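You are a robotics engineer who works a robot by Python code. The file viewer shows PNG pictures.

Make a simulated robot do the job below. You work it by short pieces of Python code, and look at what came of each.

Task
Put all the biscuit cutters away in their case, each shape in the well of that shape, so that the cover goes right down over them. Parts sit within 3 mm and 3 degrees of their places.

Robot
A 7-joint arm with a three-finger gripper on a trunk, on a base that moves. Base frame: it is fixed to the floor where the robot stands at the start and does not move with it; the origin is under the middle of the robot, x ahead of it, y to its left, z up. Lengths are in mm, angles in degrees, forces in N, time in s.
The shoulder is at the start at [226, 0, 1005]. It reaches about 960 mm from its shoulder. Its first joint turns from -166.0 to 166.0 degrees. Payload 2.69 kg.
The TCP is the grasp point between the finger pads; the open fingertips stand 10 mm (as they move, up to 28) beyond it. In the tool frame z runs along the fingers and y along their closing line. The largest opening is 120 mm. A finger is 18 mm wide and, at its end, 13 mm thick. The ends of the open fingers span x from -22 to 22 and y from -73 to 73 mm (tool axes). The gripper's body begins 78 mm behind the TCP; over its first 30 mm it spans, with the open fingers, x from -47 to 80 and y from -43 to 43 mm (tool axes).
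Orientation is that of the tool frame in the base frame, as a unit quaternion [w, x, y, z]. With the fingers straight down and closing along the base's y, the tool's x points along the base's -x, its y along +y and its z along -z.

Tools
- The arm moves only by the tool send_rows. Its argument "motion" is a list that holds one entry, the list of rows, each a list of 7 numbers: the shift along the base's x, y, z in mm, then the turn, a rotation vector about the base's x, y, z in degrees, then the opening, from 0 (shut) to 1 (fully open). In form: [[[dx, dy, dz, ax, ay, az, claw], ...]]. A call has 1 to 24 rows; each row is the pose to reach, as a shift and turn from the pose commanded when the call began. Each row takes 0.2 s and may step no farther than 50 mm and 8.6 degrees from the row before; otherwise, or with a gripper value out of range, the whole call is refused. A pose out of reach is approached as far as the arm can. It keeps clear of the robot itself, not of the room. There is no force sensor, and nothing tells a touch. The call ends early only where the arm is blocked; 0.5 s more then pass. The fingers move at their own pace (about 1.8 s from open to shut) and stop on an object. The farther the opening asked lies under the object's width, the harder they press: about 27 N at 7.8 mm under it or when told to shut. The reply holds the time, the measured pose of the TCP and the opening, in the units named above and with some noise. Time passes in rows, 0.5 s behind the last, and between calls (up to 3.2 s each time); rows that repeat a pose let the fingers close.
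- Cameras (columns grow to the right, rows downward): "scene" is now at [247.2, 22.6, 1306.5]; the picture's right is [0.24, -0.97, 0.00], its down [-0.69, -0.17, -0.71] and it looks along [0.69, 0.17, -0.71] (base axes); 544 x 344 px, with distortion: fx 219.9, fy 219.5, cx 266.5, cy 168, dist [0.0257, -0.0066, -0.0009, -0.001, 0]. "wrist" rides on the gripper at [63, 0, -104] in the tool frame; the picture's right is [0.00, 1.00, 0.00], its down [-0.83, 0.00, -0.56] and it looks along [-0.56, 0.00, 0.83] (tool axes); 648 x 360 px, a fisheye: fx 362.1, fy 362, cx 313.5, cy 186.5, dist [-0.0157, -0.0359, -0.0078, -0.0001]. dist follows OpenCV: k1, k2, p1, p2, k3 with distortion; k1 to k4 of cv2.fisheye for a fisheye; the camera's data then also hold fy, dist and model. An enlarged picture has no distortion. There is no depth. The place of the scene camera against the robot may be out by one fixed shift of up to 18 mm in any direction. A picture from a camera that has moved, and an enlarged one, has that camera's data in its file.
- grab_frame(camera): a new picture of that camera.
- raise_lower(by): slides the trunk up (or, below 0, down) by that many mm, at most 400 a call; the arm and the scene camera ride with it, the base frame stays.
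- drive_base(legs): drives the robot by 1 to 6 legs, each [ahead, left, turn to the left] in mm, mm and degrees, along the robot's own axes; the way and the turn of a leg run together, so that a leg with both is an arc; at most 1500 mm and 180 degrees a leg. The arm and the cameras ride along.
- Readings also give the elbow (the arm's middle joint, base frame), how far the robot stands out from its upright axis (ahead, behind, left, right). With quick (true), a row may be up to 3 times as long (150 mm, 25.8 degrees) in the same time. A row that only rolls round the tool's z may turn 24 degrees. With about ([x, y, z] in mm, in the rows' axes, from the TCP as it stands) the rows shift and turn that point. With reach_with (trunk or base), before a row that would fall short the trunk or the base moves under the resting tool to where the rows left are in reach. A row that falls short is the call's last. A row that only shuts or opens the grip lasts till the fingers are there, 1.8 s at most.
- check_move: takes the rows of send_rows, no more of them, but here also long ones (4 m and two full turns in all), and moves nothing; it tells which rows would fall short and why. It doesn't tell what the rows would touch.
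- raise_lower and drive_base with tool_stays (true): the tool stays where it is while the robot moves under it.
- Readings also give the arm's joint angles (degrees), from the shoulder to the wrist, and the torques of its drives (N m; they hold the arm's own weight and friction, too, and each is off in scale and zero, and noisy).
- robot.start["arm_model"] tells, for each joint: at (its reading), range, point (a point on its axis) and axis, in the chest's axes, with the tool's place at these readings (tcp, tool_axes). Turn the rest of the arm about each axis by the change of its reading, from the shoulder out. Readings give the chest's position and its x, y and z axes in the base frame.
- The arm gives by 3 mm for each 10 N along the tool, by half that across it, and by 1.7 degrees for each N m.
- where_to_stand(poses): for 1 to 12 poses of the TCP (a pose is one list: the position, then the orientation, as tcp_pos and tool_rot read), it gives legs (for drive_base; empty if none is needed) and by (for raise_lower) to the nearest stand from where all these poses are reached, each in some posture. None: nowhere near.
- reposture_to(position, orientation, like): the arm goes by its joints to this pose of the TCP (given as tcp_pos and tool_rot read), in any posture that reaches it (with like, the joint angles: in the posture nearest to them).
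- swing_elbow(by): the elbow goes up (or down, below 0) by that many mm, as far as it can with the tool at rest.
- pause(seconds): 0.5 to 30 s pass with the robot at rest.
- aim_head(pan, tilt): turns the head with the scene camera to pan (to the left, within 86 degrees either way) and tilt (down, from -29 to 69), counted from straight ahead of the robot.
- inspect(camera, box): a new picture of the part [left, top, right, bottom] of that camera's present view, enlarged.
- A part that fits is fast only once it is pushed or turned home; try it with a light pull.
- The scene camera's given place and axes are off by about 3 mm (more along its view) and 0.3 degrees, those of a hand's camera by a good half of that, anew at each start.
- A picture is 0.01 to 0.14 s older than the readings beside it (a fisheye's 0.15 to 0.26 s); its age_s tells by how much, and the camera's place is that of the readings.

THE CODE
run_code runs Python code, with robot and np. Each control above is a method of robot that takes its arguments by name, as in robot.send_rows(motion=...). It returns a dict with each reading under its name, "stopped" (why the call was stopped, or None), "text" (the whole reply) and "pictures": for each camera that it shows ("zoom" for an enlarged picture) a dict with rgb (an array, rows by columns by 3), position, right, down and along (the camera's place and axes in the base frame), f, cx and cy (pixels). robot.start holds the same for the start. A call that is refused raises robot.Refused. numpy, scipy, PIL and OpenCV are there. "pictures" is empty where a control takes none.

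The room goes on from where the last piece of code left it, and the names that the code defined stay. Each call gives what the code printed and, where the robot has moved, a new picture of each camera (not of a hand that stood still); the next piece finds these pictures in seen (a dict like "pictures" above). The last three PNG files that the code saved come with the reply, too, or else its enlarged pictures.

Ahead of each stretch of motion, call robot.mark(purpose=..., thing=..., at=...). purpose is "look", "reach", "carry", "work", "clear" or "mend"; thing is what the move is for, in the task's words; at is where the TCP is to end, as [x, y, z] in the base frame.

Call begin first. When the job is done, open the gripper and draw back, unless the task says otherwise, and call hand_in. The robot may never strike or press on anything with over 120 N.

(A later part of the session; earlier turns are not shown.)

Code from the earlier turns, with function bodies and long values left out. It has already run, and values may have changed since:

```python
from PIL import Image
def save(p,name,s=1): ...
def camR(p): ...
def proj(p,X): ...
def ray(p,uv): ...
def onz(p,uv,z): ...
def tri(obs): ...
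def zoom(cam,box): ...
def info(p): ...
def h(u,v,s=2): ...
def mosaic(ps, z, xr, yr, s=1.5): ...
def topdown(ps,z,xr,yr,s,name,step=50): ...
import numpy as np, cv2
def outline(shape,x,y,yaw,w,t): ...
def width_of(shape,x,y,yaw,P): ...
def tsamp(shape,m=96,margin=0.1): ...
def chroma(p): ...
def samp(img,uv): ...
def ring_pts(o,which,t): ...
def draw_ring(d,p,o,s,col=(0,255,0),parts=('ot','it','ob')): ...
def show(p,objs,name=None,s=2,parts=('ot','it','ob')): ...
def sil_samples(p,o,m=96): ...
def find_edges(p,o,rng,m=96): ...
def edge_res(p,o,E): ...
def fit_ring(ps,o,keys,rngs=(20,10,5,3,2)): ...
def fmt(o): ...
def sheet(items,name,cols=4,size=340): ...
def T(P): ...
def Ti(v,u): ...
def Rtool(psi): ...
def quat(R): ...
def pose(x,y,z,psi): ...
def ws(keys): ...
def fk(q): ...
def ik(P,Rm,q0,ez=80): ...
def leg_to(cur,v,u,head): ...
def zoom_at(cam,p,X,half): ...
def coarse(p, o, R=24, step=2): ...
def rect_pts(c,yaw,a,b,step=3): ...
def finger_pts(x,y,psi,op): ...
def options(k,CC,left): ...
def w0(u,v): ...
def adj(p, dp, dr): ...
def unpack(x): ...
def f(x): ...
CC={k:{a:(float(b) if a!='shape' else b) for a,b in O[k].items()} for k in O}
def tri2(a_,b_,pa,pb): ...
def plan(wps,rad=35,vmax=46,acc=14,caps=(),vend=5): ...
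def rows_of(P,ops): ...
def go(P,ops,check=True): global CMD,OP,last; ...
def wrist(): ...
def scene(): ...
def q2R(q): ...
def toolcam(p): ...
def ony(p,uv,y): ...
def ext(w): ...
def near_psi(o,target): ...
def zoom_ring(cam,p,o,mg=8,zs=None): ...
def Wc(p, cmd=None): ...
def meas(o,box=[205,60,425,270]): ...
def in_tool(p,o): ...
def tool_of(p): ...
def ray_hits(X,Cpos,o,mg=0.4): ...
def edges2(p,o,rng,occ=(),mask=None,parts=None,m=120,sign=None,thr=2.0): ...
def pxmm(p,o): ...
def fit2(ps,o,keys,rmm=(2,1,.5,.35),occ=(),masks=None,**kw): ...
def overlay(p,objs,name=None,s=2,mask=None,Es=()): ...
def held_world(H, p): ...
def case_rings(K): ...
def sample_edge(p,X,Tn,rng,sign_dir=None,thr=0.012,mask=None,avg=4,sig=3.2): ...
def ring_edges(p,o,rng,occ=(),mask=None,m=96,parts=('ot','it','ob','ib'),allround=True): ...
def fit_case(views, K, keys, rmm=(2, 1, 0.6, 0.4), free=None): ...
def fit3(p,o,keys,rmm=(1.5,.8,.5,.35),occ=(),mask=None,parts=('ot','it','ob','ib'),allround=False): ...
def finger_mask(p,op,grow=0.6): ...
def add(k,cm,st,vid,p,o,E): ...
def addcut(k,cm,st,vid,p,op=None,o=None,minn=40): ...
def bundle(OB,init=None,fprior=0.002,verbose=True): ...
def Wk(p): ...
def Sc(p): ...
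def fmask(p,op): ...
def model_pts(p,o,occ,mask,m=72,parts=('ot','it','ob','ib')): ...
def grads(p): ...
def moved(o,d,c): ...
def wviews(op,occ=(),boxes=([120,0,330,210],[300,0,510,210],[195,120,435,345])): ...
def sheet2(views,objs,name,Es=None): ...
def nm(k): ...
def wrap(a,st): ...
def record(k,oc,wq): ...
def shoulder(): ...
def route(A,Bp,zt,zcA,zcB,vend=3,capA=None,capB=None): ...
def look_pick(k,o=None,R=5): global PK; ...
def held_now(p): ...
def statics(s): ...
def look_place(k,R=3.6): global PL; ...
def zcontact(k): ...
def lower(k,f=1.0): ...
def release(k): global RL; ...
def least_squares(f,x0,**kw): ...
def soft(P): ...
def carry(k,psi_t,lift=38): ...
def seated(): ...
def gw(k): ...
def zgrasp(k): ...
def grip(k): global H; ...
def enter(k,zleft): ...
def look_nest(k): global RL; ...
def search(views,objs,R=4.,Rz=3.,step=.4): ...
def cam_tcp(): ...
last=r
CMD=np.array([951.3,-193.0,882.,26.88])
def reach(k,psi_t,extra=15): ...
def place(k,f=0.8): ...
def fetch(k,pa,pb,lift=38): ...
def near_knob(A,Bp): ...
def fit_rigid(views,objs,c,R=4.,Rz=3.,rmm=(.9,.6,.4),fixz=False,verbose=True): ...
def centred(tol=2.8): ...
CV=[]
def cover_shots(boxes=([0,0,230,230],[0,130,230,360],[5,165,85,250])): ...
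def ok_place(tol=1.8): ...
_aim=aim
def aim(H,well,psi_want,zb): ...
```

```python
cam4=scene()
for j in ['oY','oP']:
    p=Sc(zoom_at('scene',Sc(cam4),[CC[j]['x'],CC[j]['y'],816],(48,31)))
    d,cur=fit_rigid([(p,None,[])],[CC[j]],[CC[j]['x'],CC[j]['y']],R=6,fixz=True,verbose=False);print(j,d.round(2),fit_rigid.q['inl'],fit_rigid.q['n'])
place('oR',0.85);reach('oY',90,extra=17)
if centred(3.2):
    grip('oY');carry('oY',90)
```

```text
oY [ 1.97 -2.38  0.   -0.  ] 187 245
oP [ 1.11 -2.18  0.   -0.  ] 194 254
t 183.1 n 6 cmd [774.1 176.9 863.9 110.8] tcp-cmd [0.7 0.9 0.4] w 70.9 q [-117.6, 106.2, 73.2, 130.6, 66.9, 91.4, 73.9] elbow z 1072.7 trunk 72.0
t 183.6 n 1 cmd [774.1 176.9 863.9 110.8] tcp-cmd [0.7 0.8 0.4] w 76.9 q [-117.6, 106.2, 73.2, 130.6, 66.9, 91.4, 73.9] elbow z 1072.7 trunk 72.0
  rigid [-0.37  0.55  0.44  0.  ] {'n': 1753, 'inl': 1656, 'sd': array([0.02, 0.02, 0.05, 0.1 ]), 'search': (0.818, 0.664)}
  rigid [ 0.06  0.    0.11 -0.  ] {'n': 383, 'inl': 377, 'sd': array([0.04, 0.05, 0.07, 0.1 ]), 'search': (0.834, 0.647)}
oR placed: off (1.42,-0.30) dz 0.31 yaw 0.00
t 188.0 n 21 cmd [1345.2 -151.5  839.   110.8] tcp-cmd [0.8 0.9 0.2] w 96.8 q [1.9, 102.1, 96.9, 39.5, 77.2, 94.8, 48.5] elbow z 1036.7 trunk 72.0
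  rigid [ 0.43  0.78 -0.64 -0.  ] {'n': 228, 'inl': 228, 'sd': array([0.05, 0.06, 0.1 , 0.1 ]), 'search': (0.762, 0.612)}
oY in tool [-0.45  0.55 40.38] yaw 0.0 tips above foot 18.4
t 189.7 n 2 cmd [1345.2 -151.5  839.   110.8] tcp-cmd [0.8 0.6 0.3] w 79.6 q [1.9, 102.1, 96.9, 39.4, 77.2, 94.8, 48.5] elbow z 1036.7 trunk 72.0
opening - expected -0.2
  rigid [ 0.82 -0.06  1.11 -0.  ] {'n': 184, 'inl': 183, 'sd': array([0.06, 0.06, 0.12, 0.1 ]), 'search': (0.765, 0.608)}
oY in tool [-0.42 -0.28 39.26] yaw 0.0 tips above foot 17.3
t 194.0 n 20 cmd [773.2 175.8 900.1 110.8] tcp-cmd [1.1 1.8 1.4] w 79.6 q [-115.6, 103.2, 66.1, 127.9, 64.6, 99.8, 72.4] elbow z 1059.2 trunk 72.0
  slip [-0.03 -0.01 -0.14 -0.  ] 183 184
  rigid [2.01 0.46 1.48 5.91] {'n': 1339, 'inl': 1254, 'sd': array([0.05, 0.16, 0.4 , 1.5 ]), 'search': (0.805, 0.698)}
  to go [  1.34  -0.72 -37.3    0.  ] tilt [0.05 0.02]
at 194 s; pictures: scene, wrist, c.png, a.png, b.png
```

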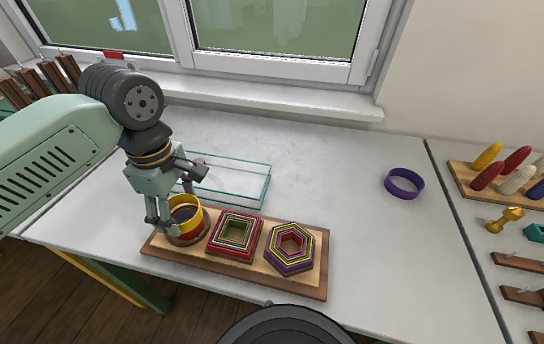

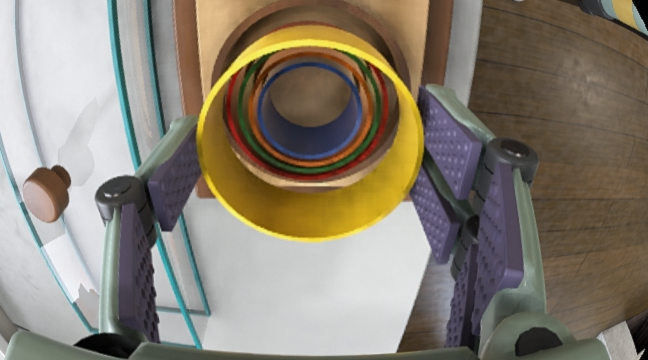

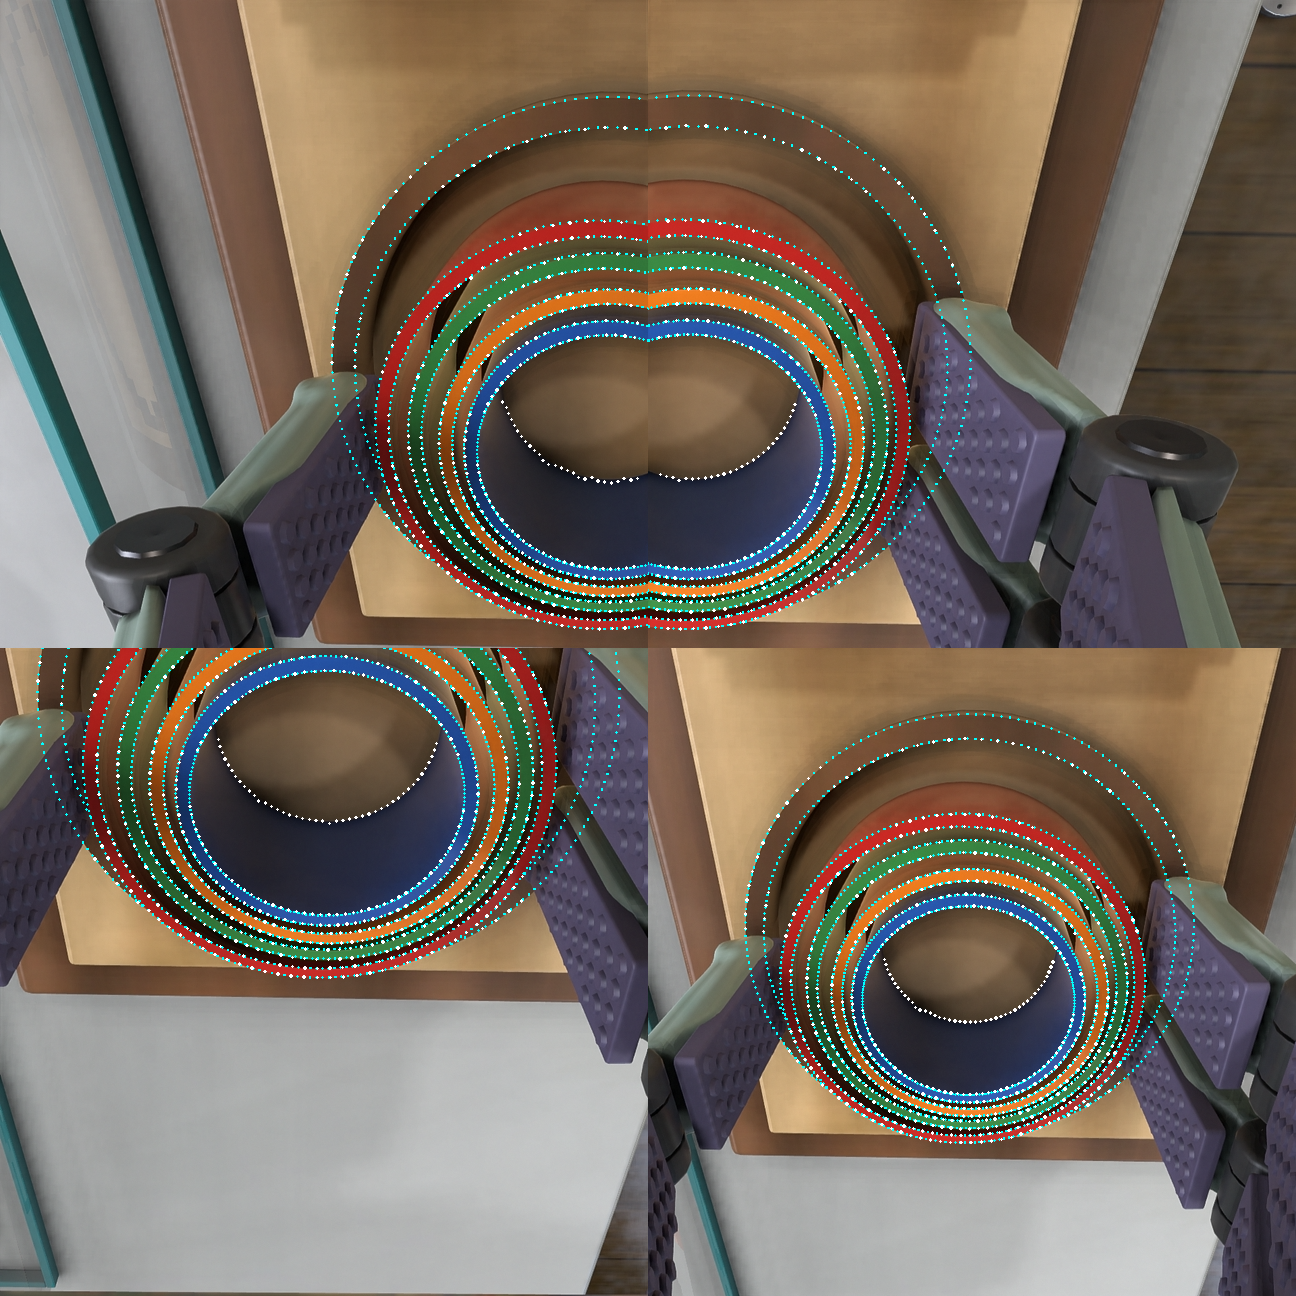

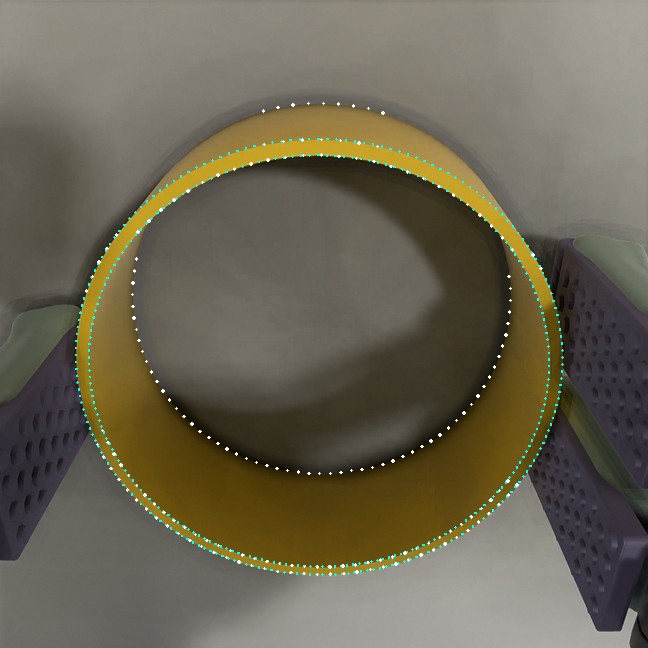

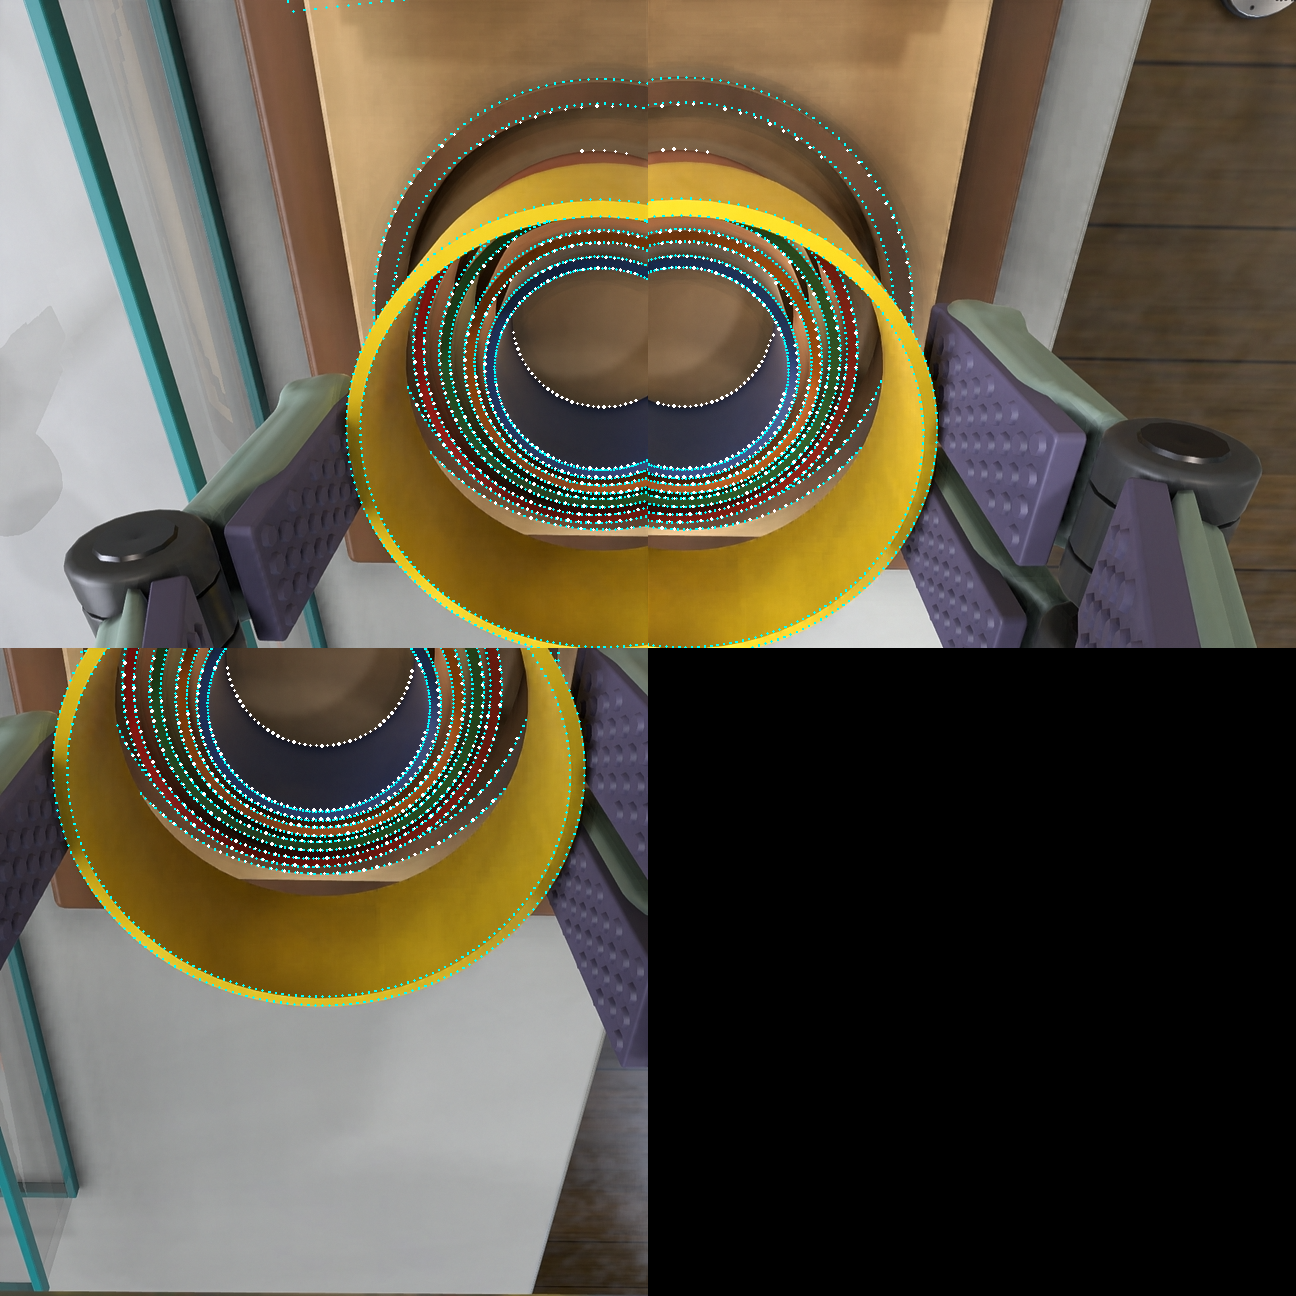

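```python
_moved=moved
def moved(o,d,c):
    return _moved(o,[d[0],d[1],d[2],0 if LOCKYAW else d[3]],c)
LOCKYAW=True
look_place('oY')
PL['e'][0]-=0.5
enter('oY',20);
```

```text
slip [-0.03 -0.01 -0.14  0.  ] 183 184
  rigid [1.93 0.81 0.68 0.  ] {'n': 1338, 'inl': 1252, 'sd': array([0.03, 0.05, 0.09, 0.1 ]), 'search': (0.805, 0.698)}
  to go [  1.25  -0.45 -38.1    0.  ] tilt [0.05 0.02]
t 195.1 n 5 cmd [774.  175.4 882.6 110.8] tcp-cmd [1.6 1.  1.1] w 79.6 q [-115.6, 101.9, 68.2, 129.3, 66.7, 98.5, 71.8] elbow z 1050.2 trunk 72.0
  torques [2.43, 13.86, -8.76, -3.84, 0.01, 0.23, -0.12]
  slip [-0.01 -0.01  0.06  0.  ] 167 178
  rigid [ 1.08  1.1  -0.53  0.  ] {'n': 1337, 'inl': 1251, 'sd': array([0.02, 0.04, 0.07, 0.1 ]), 'search': (0.795, 0.674)}
  to go [ -0.06   0.39 -22.51   0.  ] tilt [-0.    0.08]
at 195 s; pictures: scene, wrist, b.png
```

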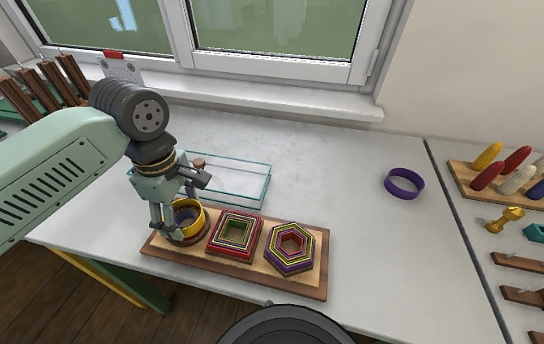

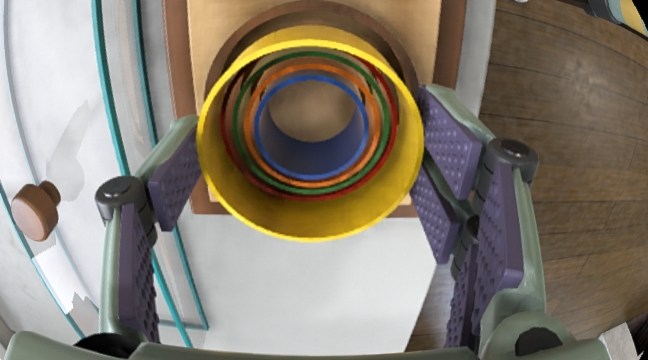

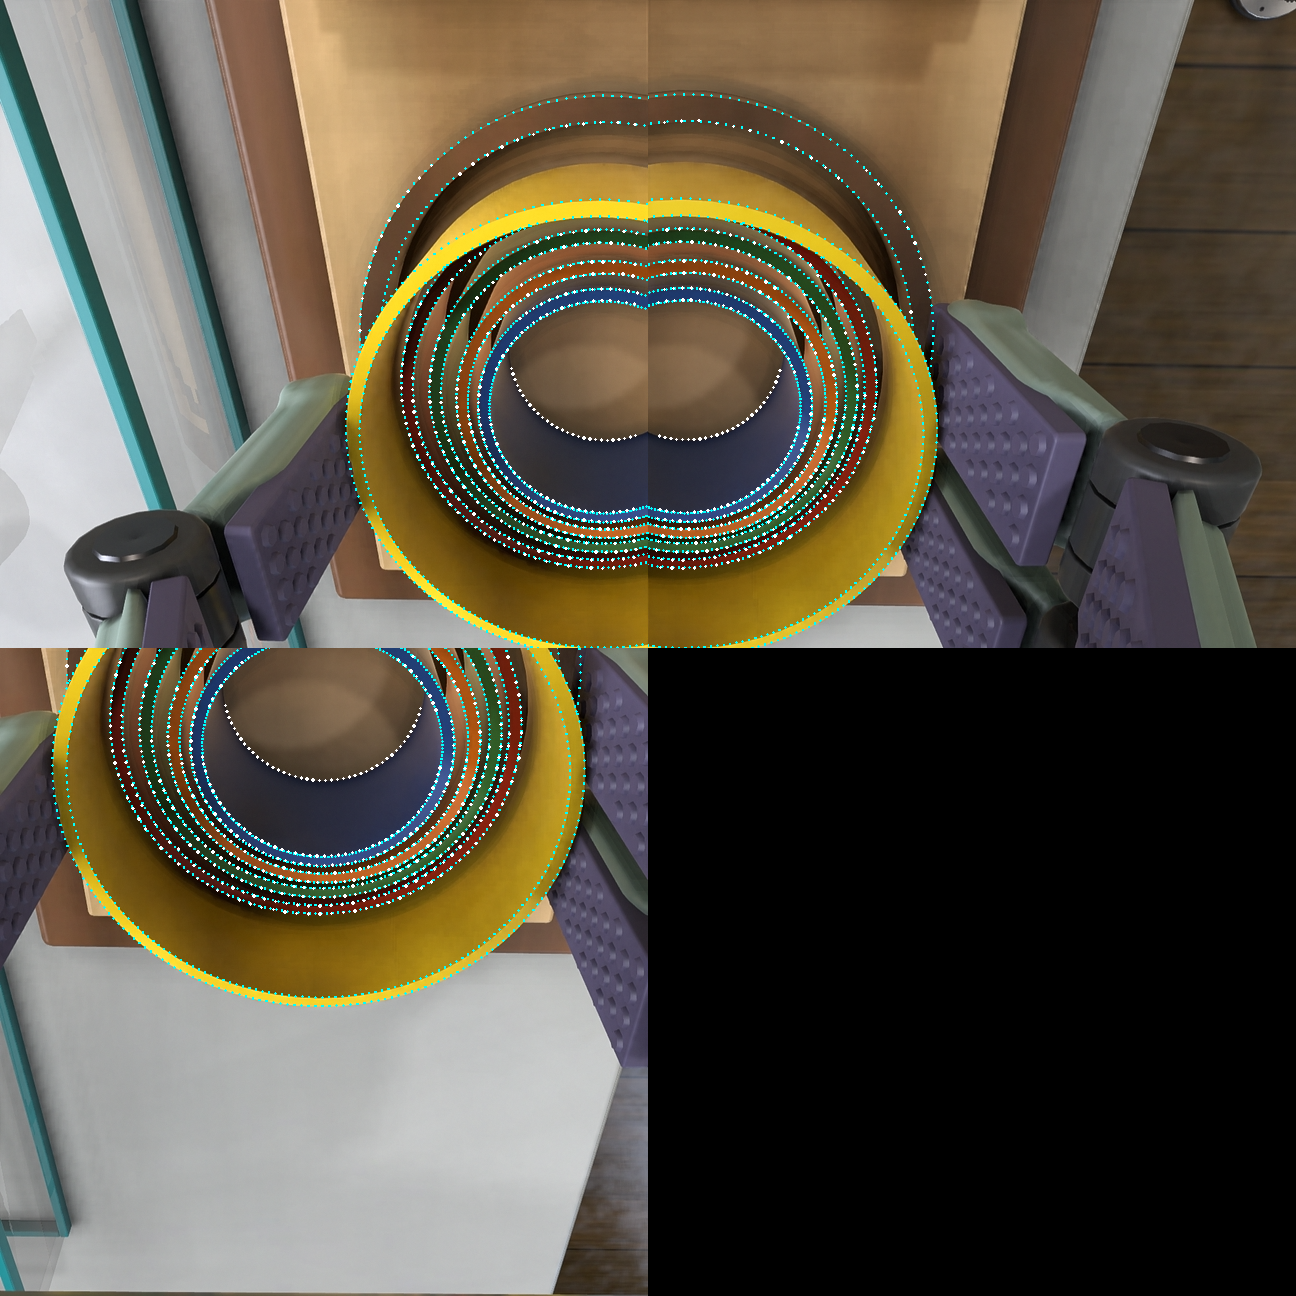

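```python
robot.mark(purpose='carry',thing=nm('oY'),at=[float(CMD[0]),float(CMD[1]),float(zcontact('oY'))])
place('oY',0.6);print(RL)
```

```text
t 196.1 n 3 cmd [773.9 175.6 862.5 110.8] tcp-cmd [0.6 1.8 0.1] w 79.6 q [-115.9, 100.9, 71.3, 130.9, 69.4, 96.5, 71.7] elbow z 1046.5 trunk 72.0
t 196.6 n 1 cmd [773.9 175.6 862.5 110.8] tcp-cmd [0.6 1.9 0. ] w 85.5 q [-115.9, 100.9, 71.3, 130.9, 69.4, 96.5, 71.7] elbow z 1046.5 trunk 72.0
  rigid [-0.54  0.69  0.22  0.  ] {'n': 2211, 'inl': 2121, 'sd': array([0.02, 0.02, 0.05, 0.1 ]), 'search': (0.809, 0.664)}
  rigid [0.12 0.01 0.07 0.  ] {'n': 342, 'inl': 340, 'sd': array([0.03, 0.04, 0.06, 0.1 ]), 'search': (0.863, 0.674)}
oY placed: off (0.66,0.19) dz 0.27 yaw 0.00
{'dz': 0.26715823649374215, 'off': np.float64(0.6866590634393032), 'q': {'n': 2211, 'inl': 2121, 'sd': array([0.02, 0.02, 0.05, 0.1 ]), 'search': (0.809, 0.664)}}
at 197 s; pictures: scene, wrist, b.png, c.png
```

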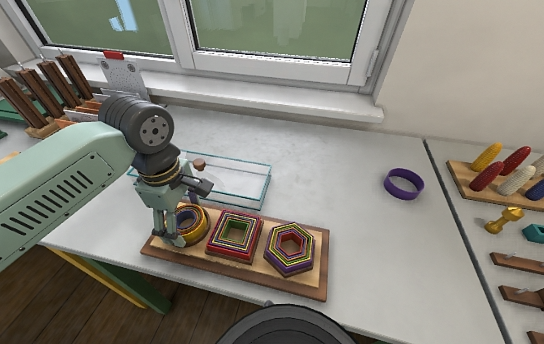

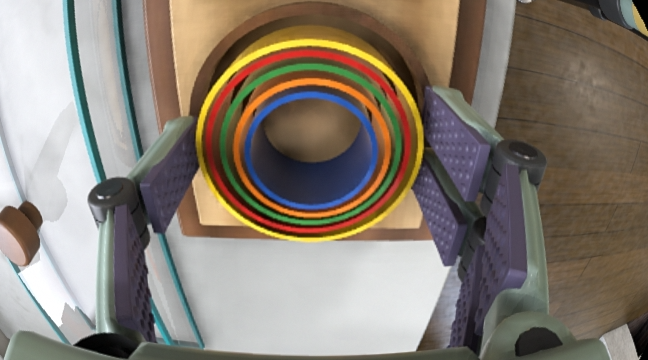

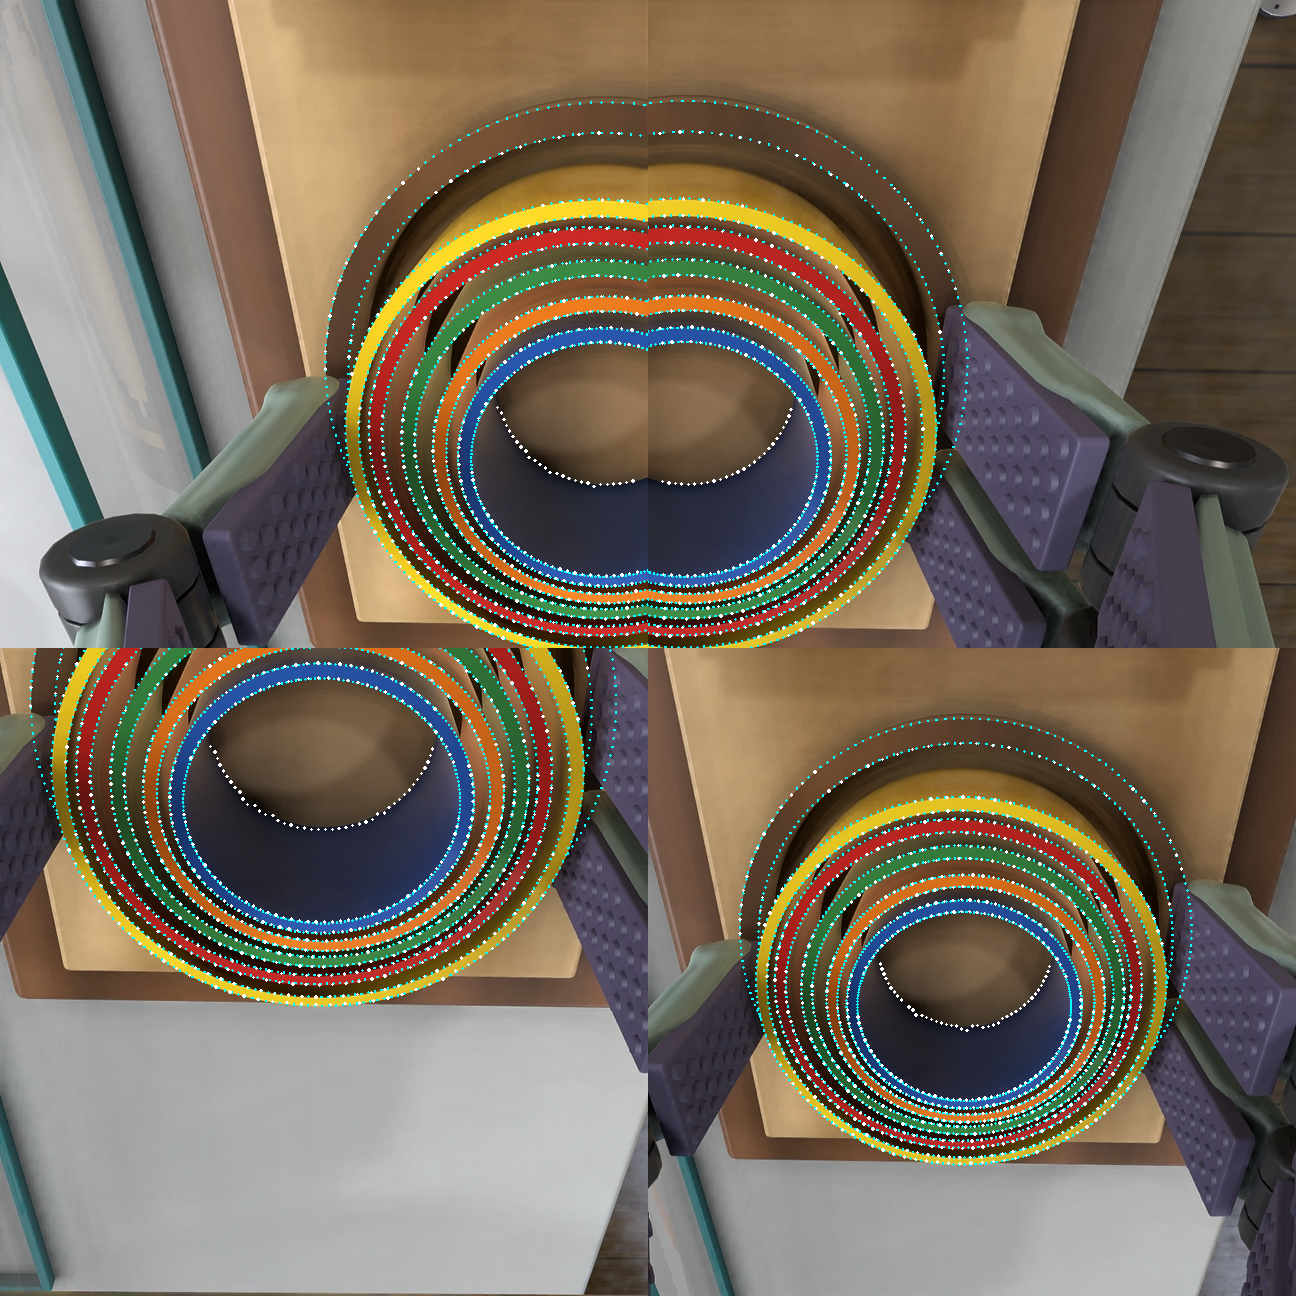

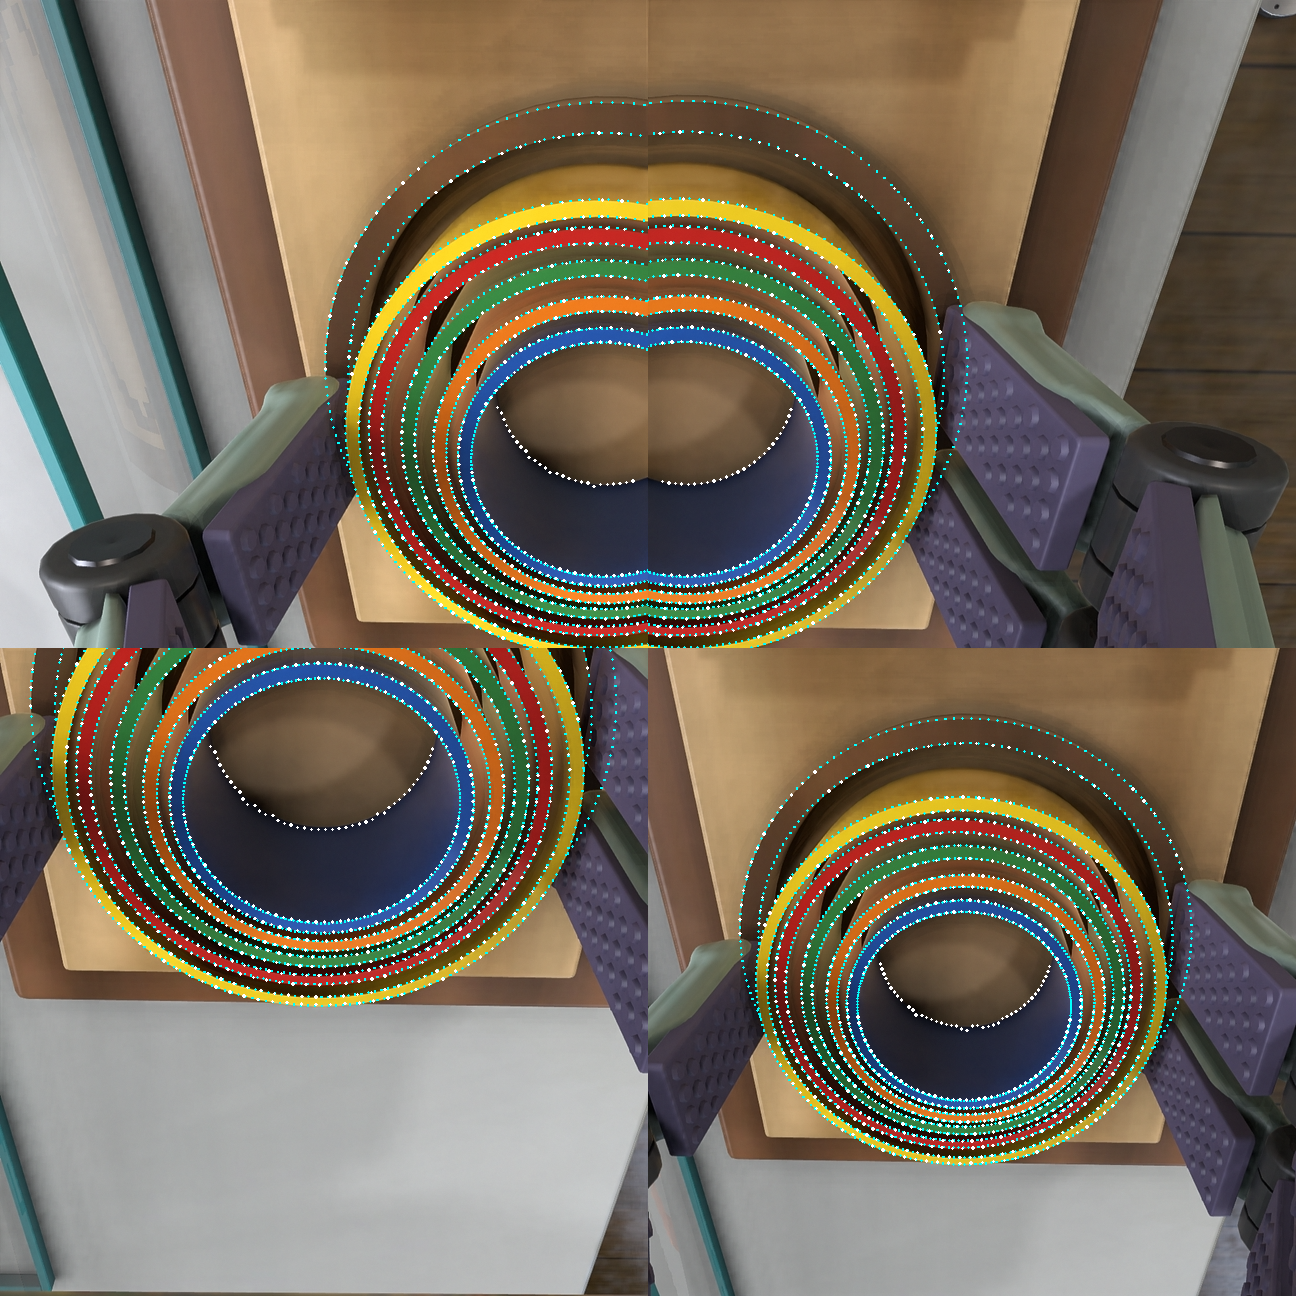

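```python
BV=[]
def tiles(tag):
    out=[]
    for b_ in ([0,0,216,200],[0,160,216,360],[200,0,440,200],[200,160,440,360],[432,0,648,200],[432,160,648,360]):
        out.append((Wk(zoom('wrist',b_)),last['gripper_width'],CMD.copy(),tag))
    return out
BV+=tiles('oY')
print(len(CV),[ (c[2].round(0),c[1]) for c in CV])
S=Image.new('RGB',(1296,1296))
for j,i in enumerate([0,1,2,4]): S.paste(Image.fromarray(BV[i][0]['rgb']),(648*(j%2),648*(j//2)))
S.save('a.png')
```

```text
9 [(array([775., 174., 887., 111.]), 45.5), (array([775., 174., 887., 111.]), 45.5), (array([775., 174., 887., 111.]), 45.5), (array([774., 174., 867., 111.]), 51.9), (array([774., 174., 867., 111.]), 51.9), (array([774., 174., 867., 111.]), 51.9), (array([774., 176., 904., 111.]), 53.7), (array([774., 176., 904., 111.]), 53.7), (array([774., 176., 904., 111.]), 53.7)]
at 197 s; pictures: a.png
```

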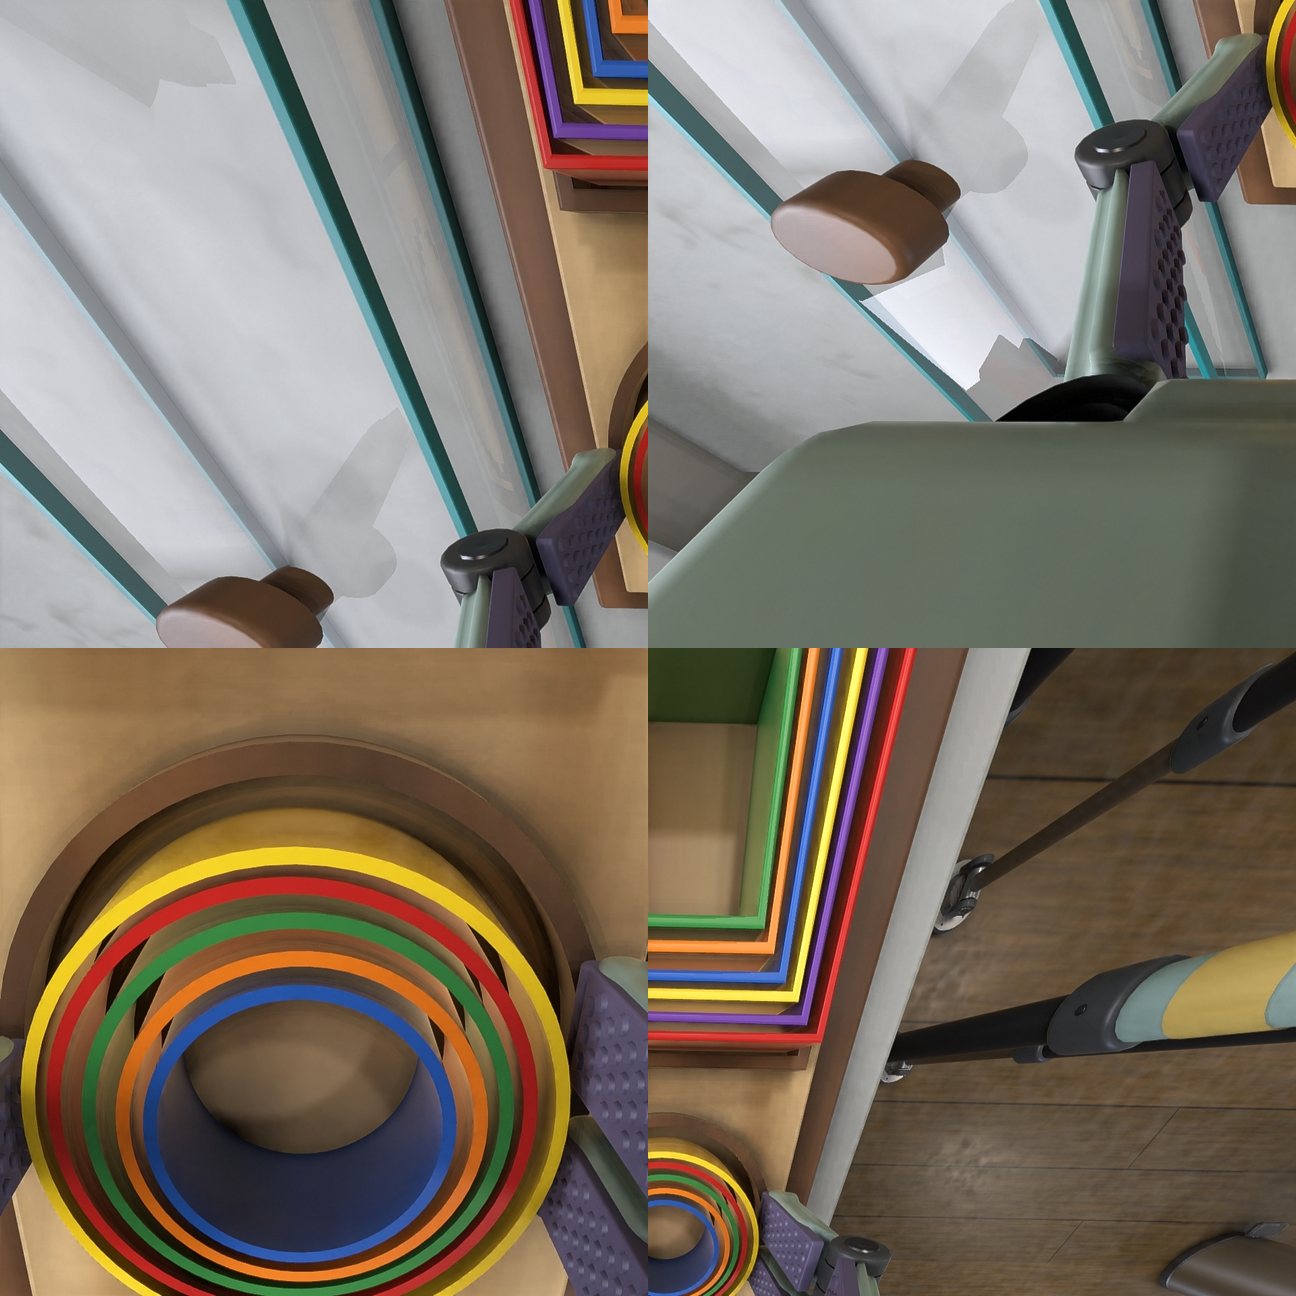

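```python
reach('oP',90);print(centred())
# free scene pictures of case and cover while the arm is away
Ssc=Sc(scene());SV=[]
for X in ([774,176,835],[814,68,835],[855,-41,835],[908,269,840],[870,400,825],[970,110,825]):
    SV.append(Sc(zoom_at('scene',Ssc,X,(50,32))))
S=Image.new('RGB',(SV[0]['rgb'].shape[1]*2,SV[0]['rgb'].shape[0]*3))
for j,p in enumerate(SV): S.paste(Image.fromarray(p['rgb']),(p['rgb'].shape[1]*(j%2),p['rgb'].shape[0]*(j//2)))
S.save('d.png')
```

```text
t 200.7 n 19 cmd [1194.3 -199.3  836.9  110.8] tcp-cmd [0.2 1.  1.1] w 103.6 q [-19.5, 107.6, 91.5, 90.6, 72.5, 88.3, 19.0] elbow z 1072.6 trunk 72.0
  rigid [-0.36  0.75  1.09  0.  ] {'n': 214, 'inl': 204, 'sd': array([0.05, 0.05, 0.08, 0.1 ]), 'search': (0.719, 0.594)}
oP in tool [-0.43  0.68 36.84] yaw 0.0 tips above foot 17.1
True
at 201 s; pictures: scene, wrist, a.png, d.png
```

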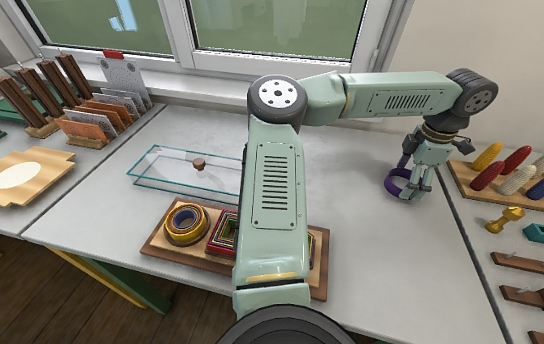

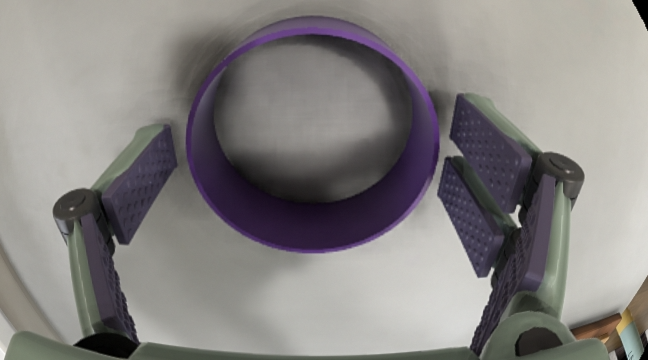

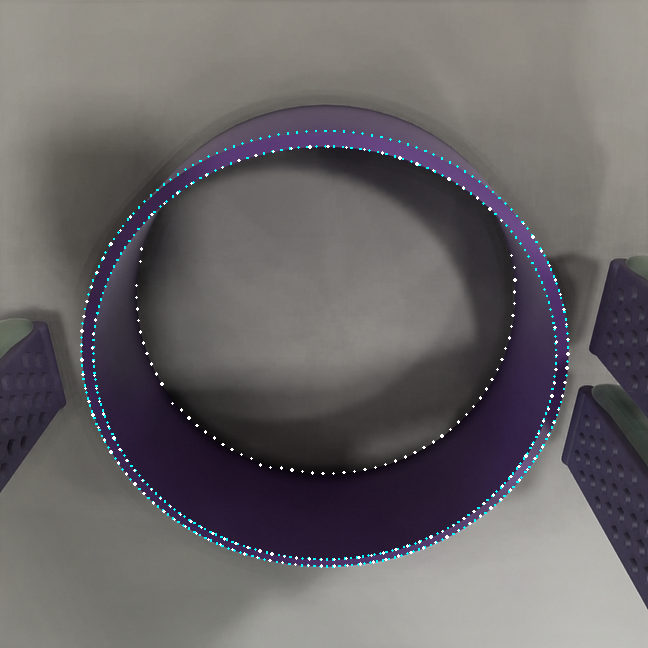

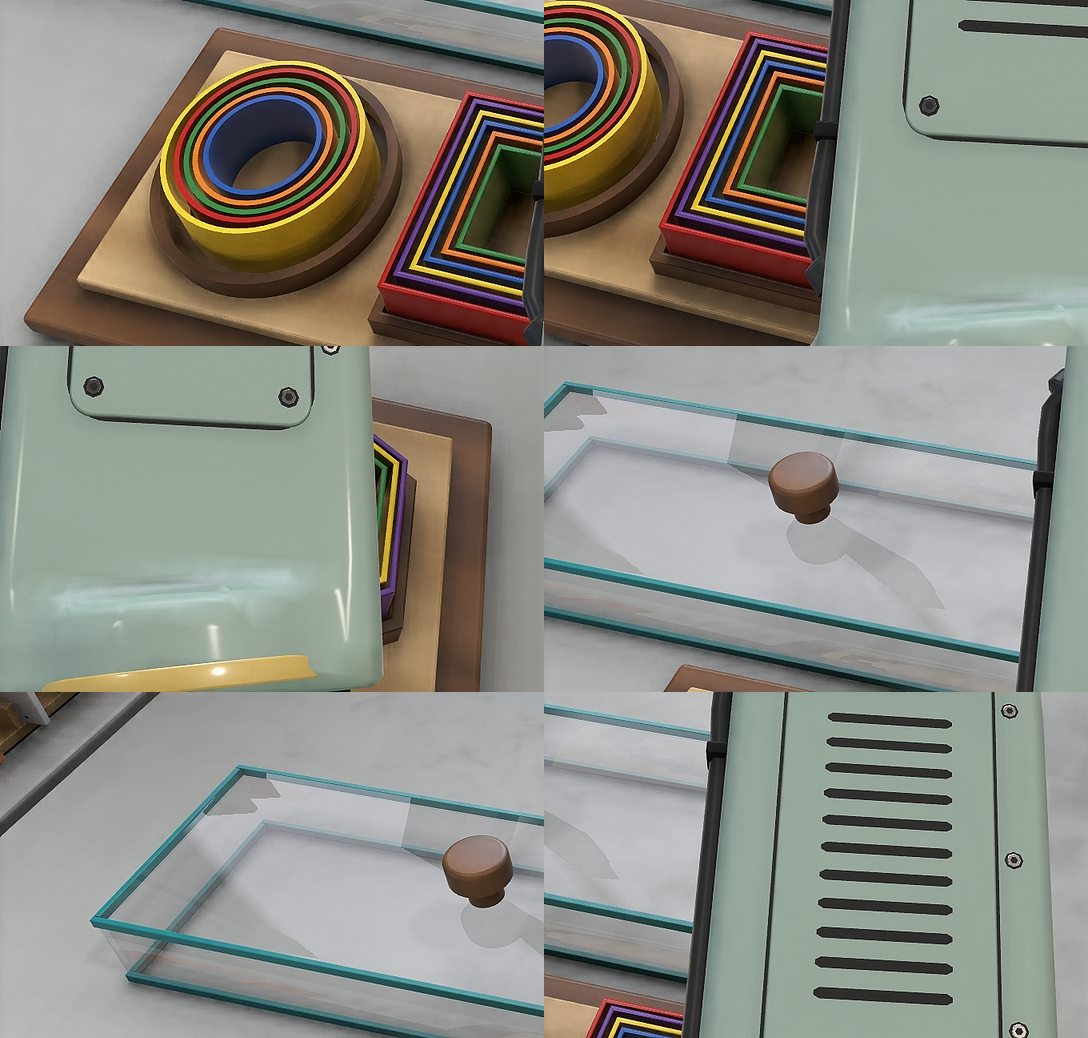

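```python
grip('oP');carry('oP',90);BV+=tiles('oP_hi')
```

```text
t 202.4 n 2 cmd [1194.3 -199.3  836.9  110.8] tcp-cmd [0.1 1.1 1.3] w 87.5 q [-19.5, 107.6, 91.5, 90.6, 72.4, 88.3, 19.0] elbow z 1072.6 trunk 72.0
opening - expected -0.7
  rigid [0.98 0.22 0.36 0.  ] {'n': 170, 'inl': 157, 'sd': array([0.06, 0.06, 0.1 , 0.1 ]), 'search': (0.714, 0.64)}
oP in tool [-0.13 -0.26 36.67] yaw 0.0 tips above foot 16.9
t 206.1 n 18 cmd [773.1 176.1 897.5 110.8] tcp-cmd [1.2 1.5 1.4] w 87.5 q [-115.6, 102.7, 66.5, 128.2, 65.2, 99.7, 72.2] elbow z 1058.2 trunk 72.0
  slip [ 0.02  0.04 -0.07  0.  ] 173 174
  rigid [-1.27  0.54 -0.68  0.  ] {'n': 1587, 'inl': 1482, 'sd': array([0.03, 0.04, 0.07, 0.1 ]), 'search': (0.815, 0.695)}
  to go [  0.19  -0.08 -40.25   0.  ] tilt [0.19 0.02]
at 206 s; pictures: scene, wrist, a.png, b.png
```

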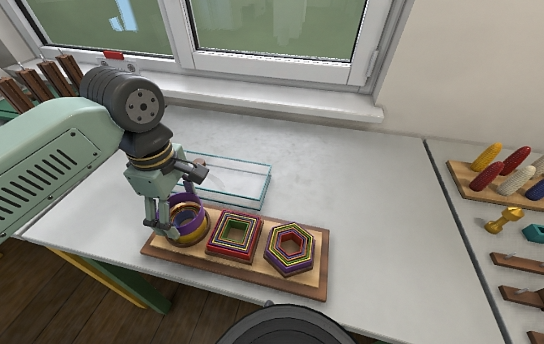

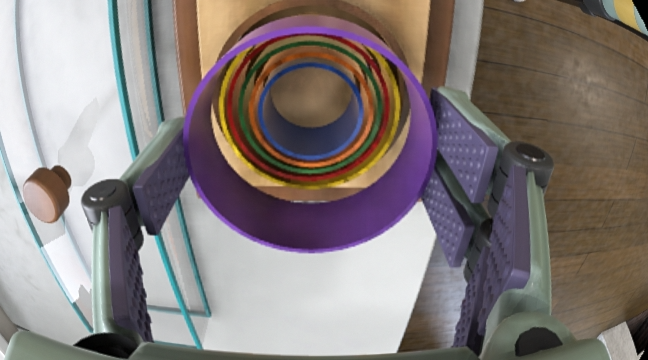

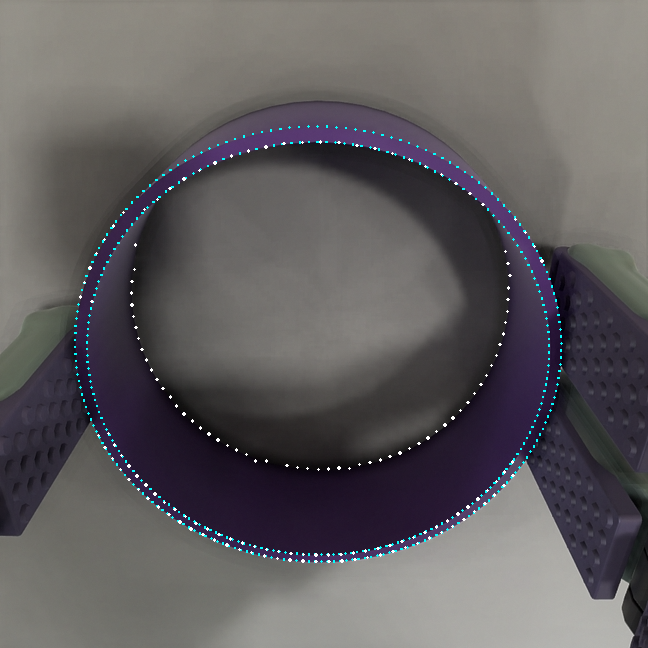

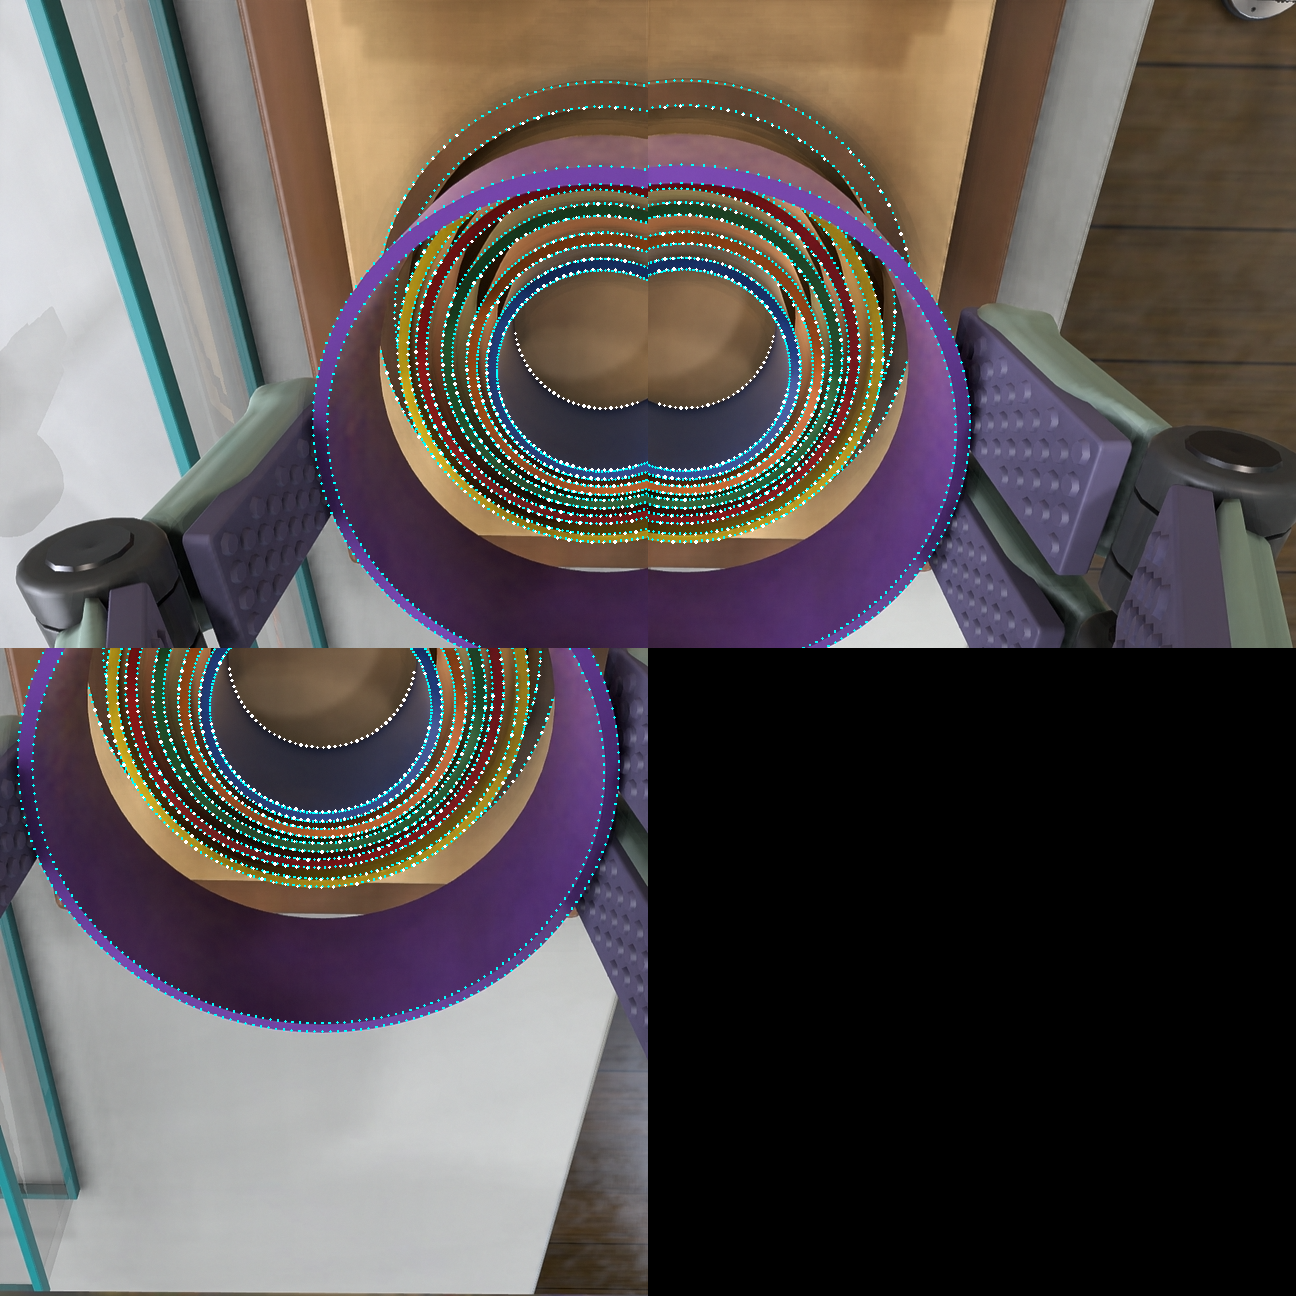

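```python
assert ok_place(1.0)
enter('oP',14.5);print(ok_place(1.0));BV+=tiles('oP_mid')
```

```text
t 207.5 n 6 cmd [773.3 176.  874.5 110.8] tcp-cmd [0.9 1.2 0.7] w 87.5 q [-115.6, 101.0, 69.4, 129.9, 68.1, 98.0, 71.7] elbow z 1045.8 trunk 72.0
  torques [1.41, 13.86, -7.99, -3.82, 0.06, 0.07, -0.14]
  slip [-0.01  0.06 -0.02  0.  ] 156 167
  rigid [ 0.12  1.12 -0.76  0.  ] {'n': 1679, 'inl': 1587, 'sd': array([0.02, 0.03, 0.06, 0.1 ]), 'search': (0.794, 0.691)}
  to go [ -0.26  -0.25 -16.19   0.  ] tilt [ 0.09 -0.03]
True
at 207 s; pictures: scene, wrist, b.png
```

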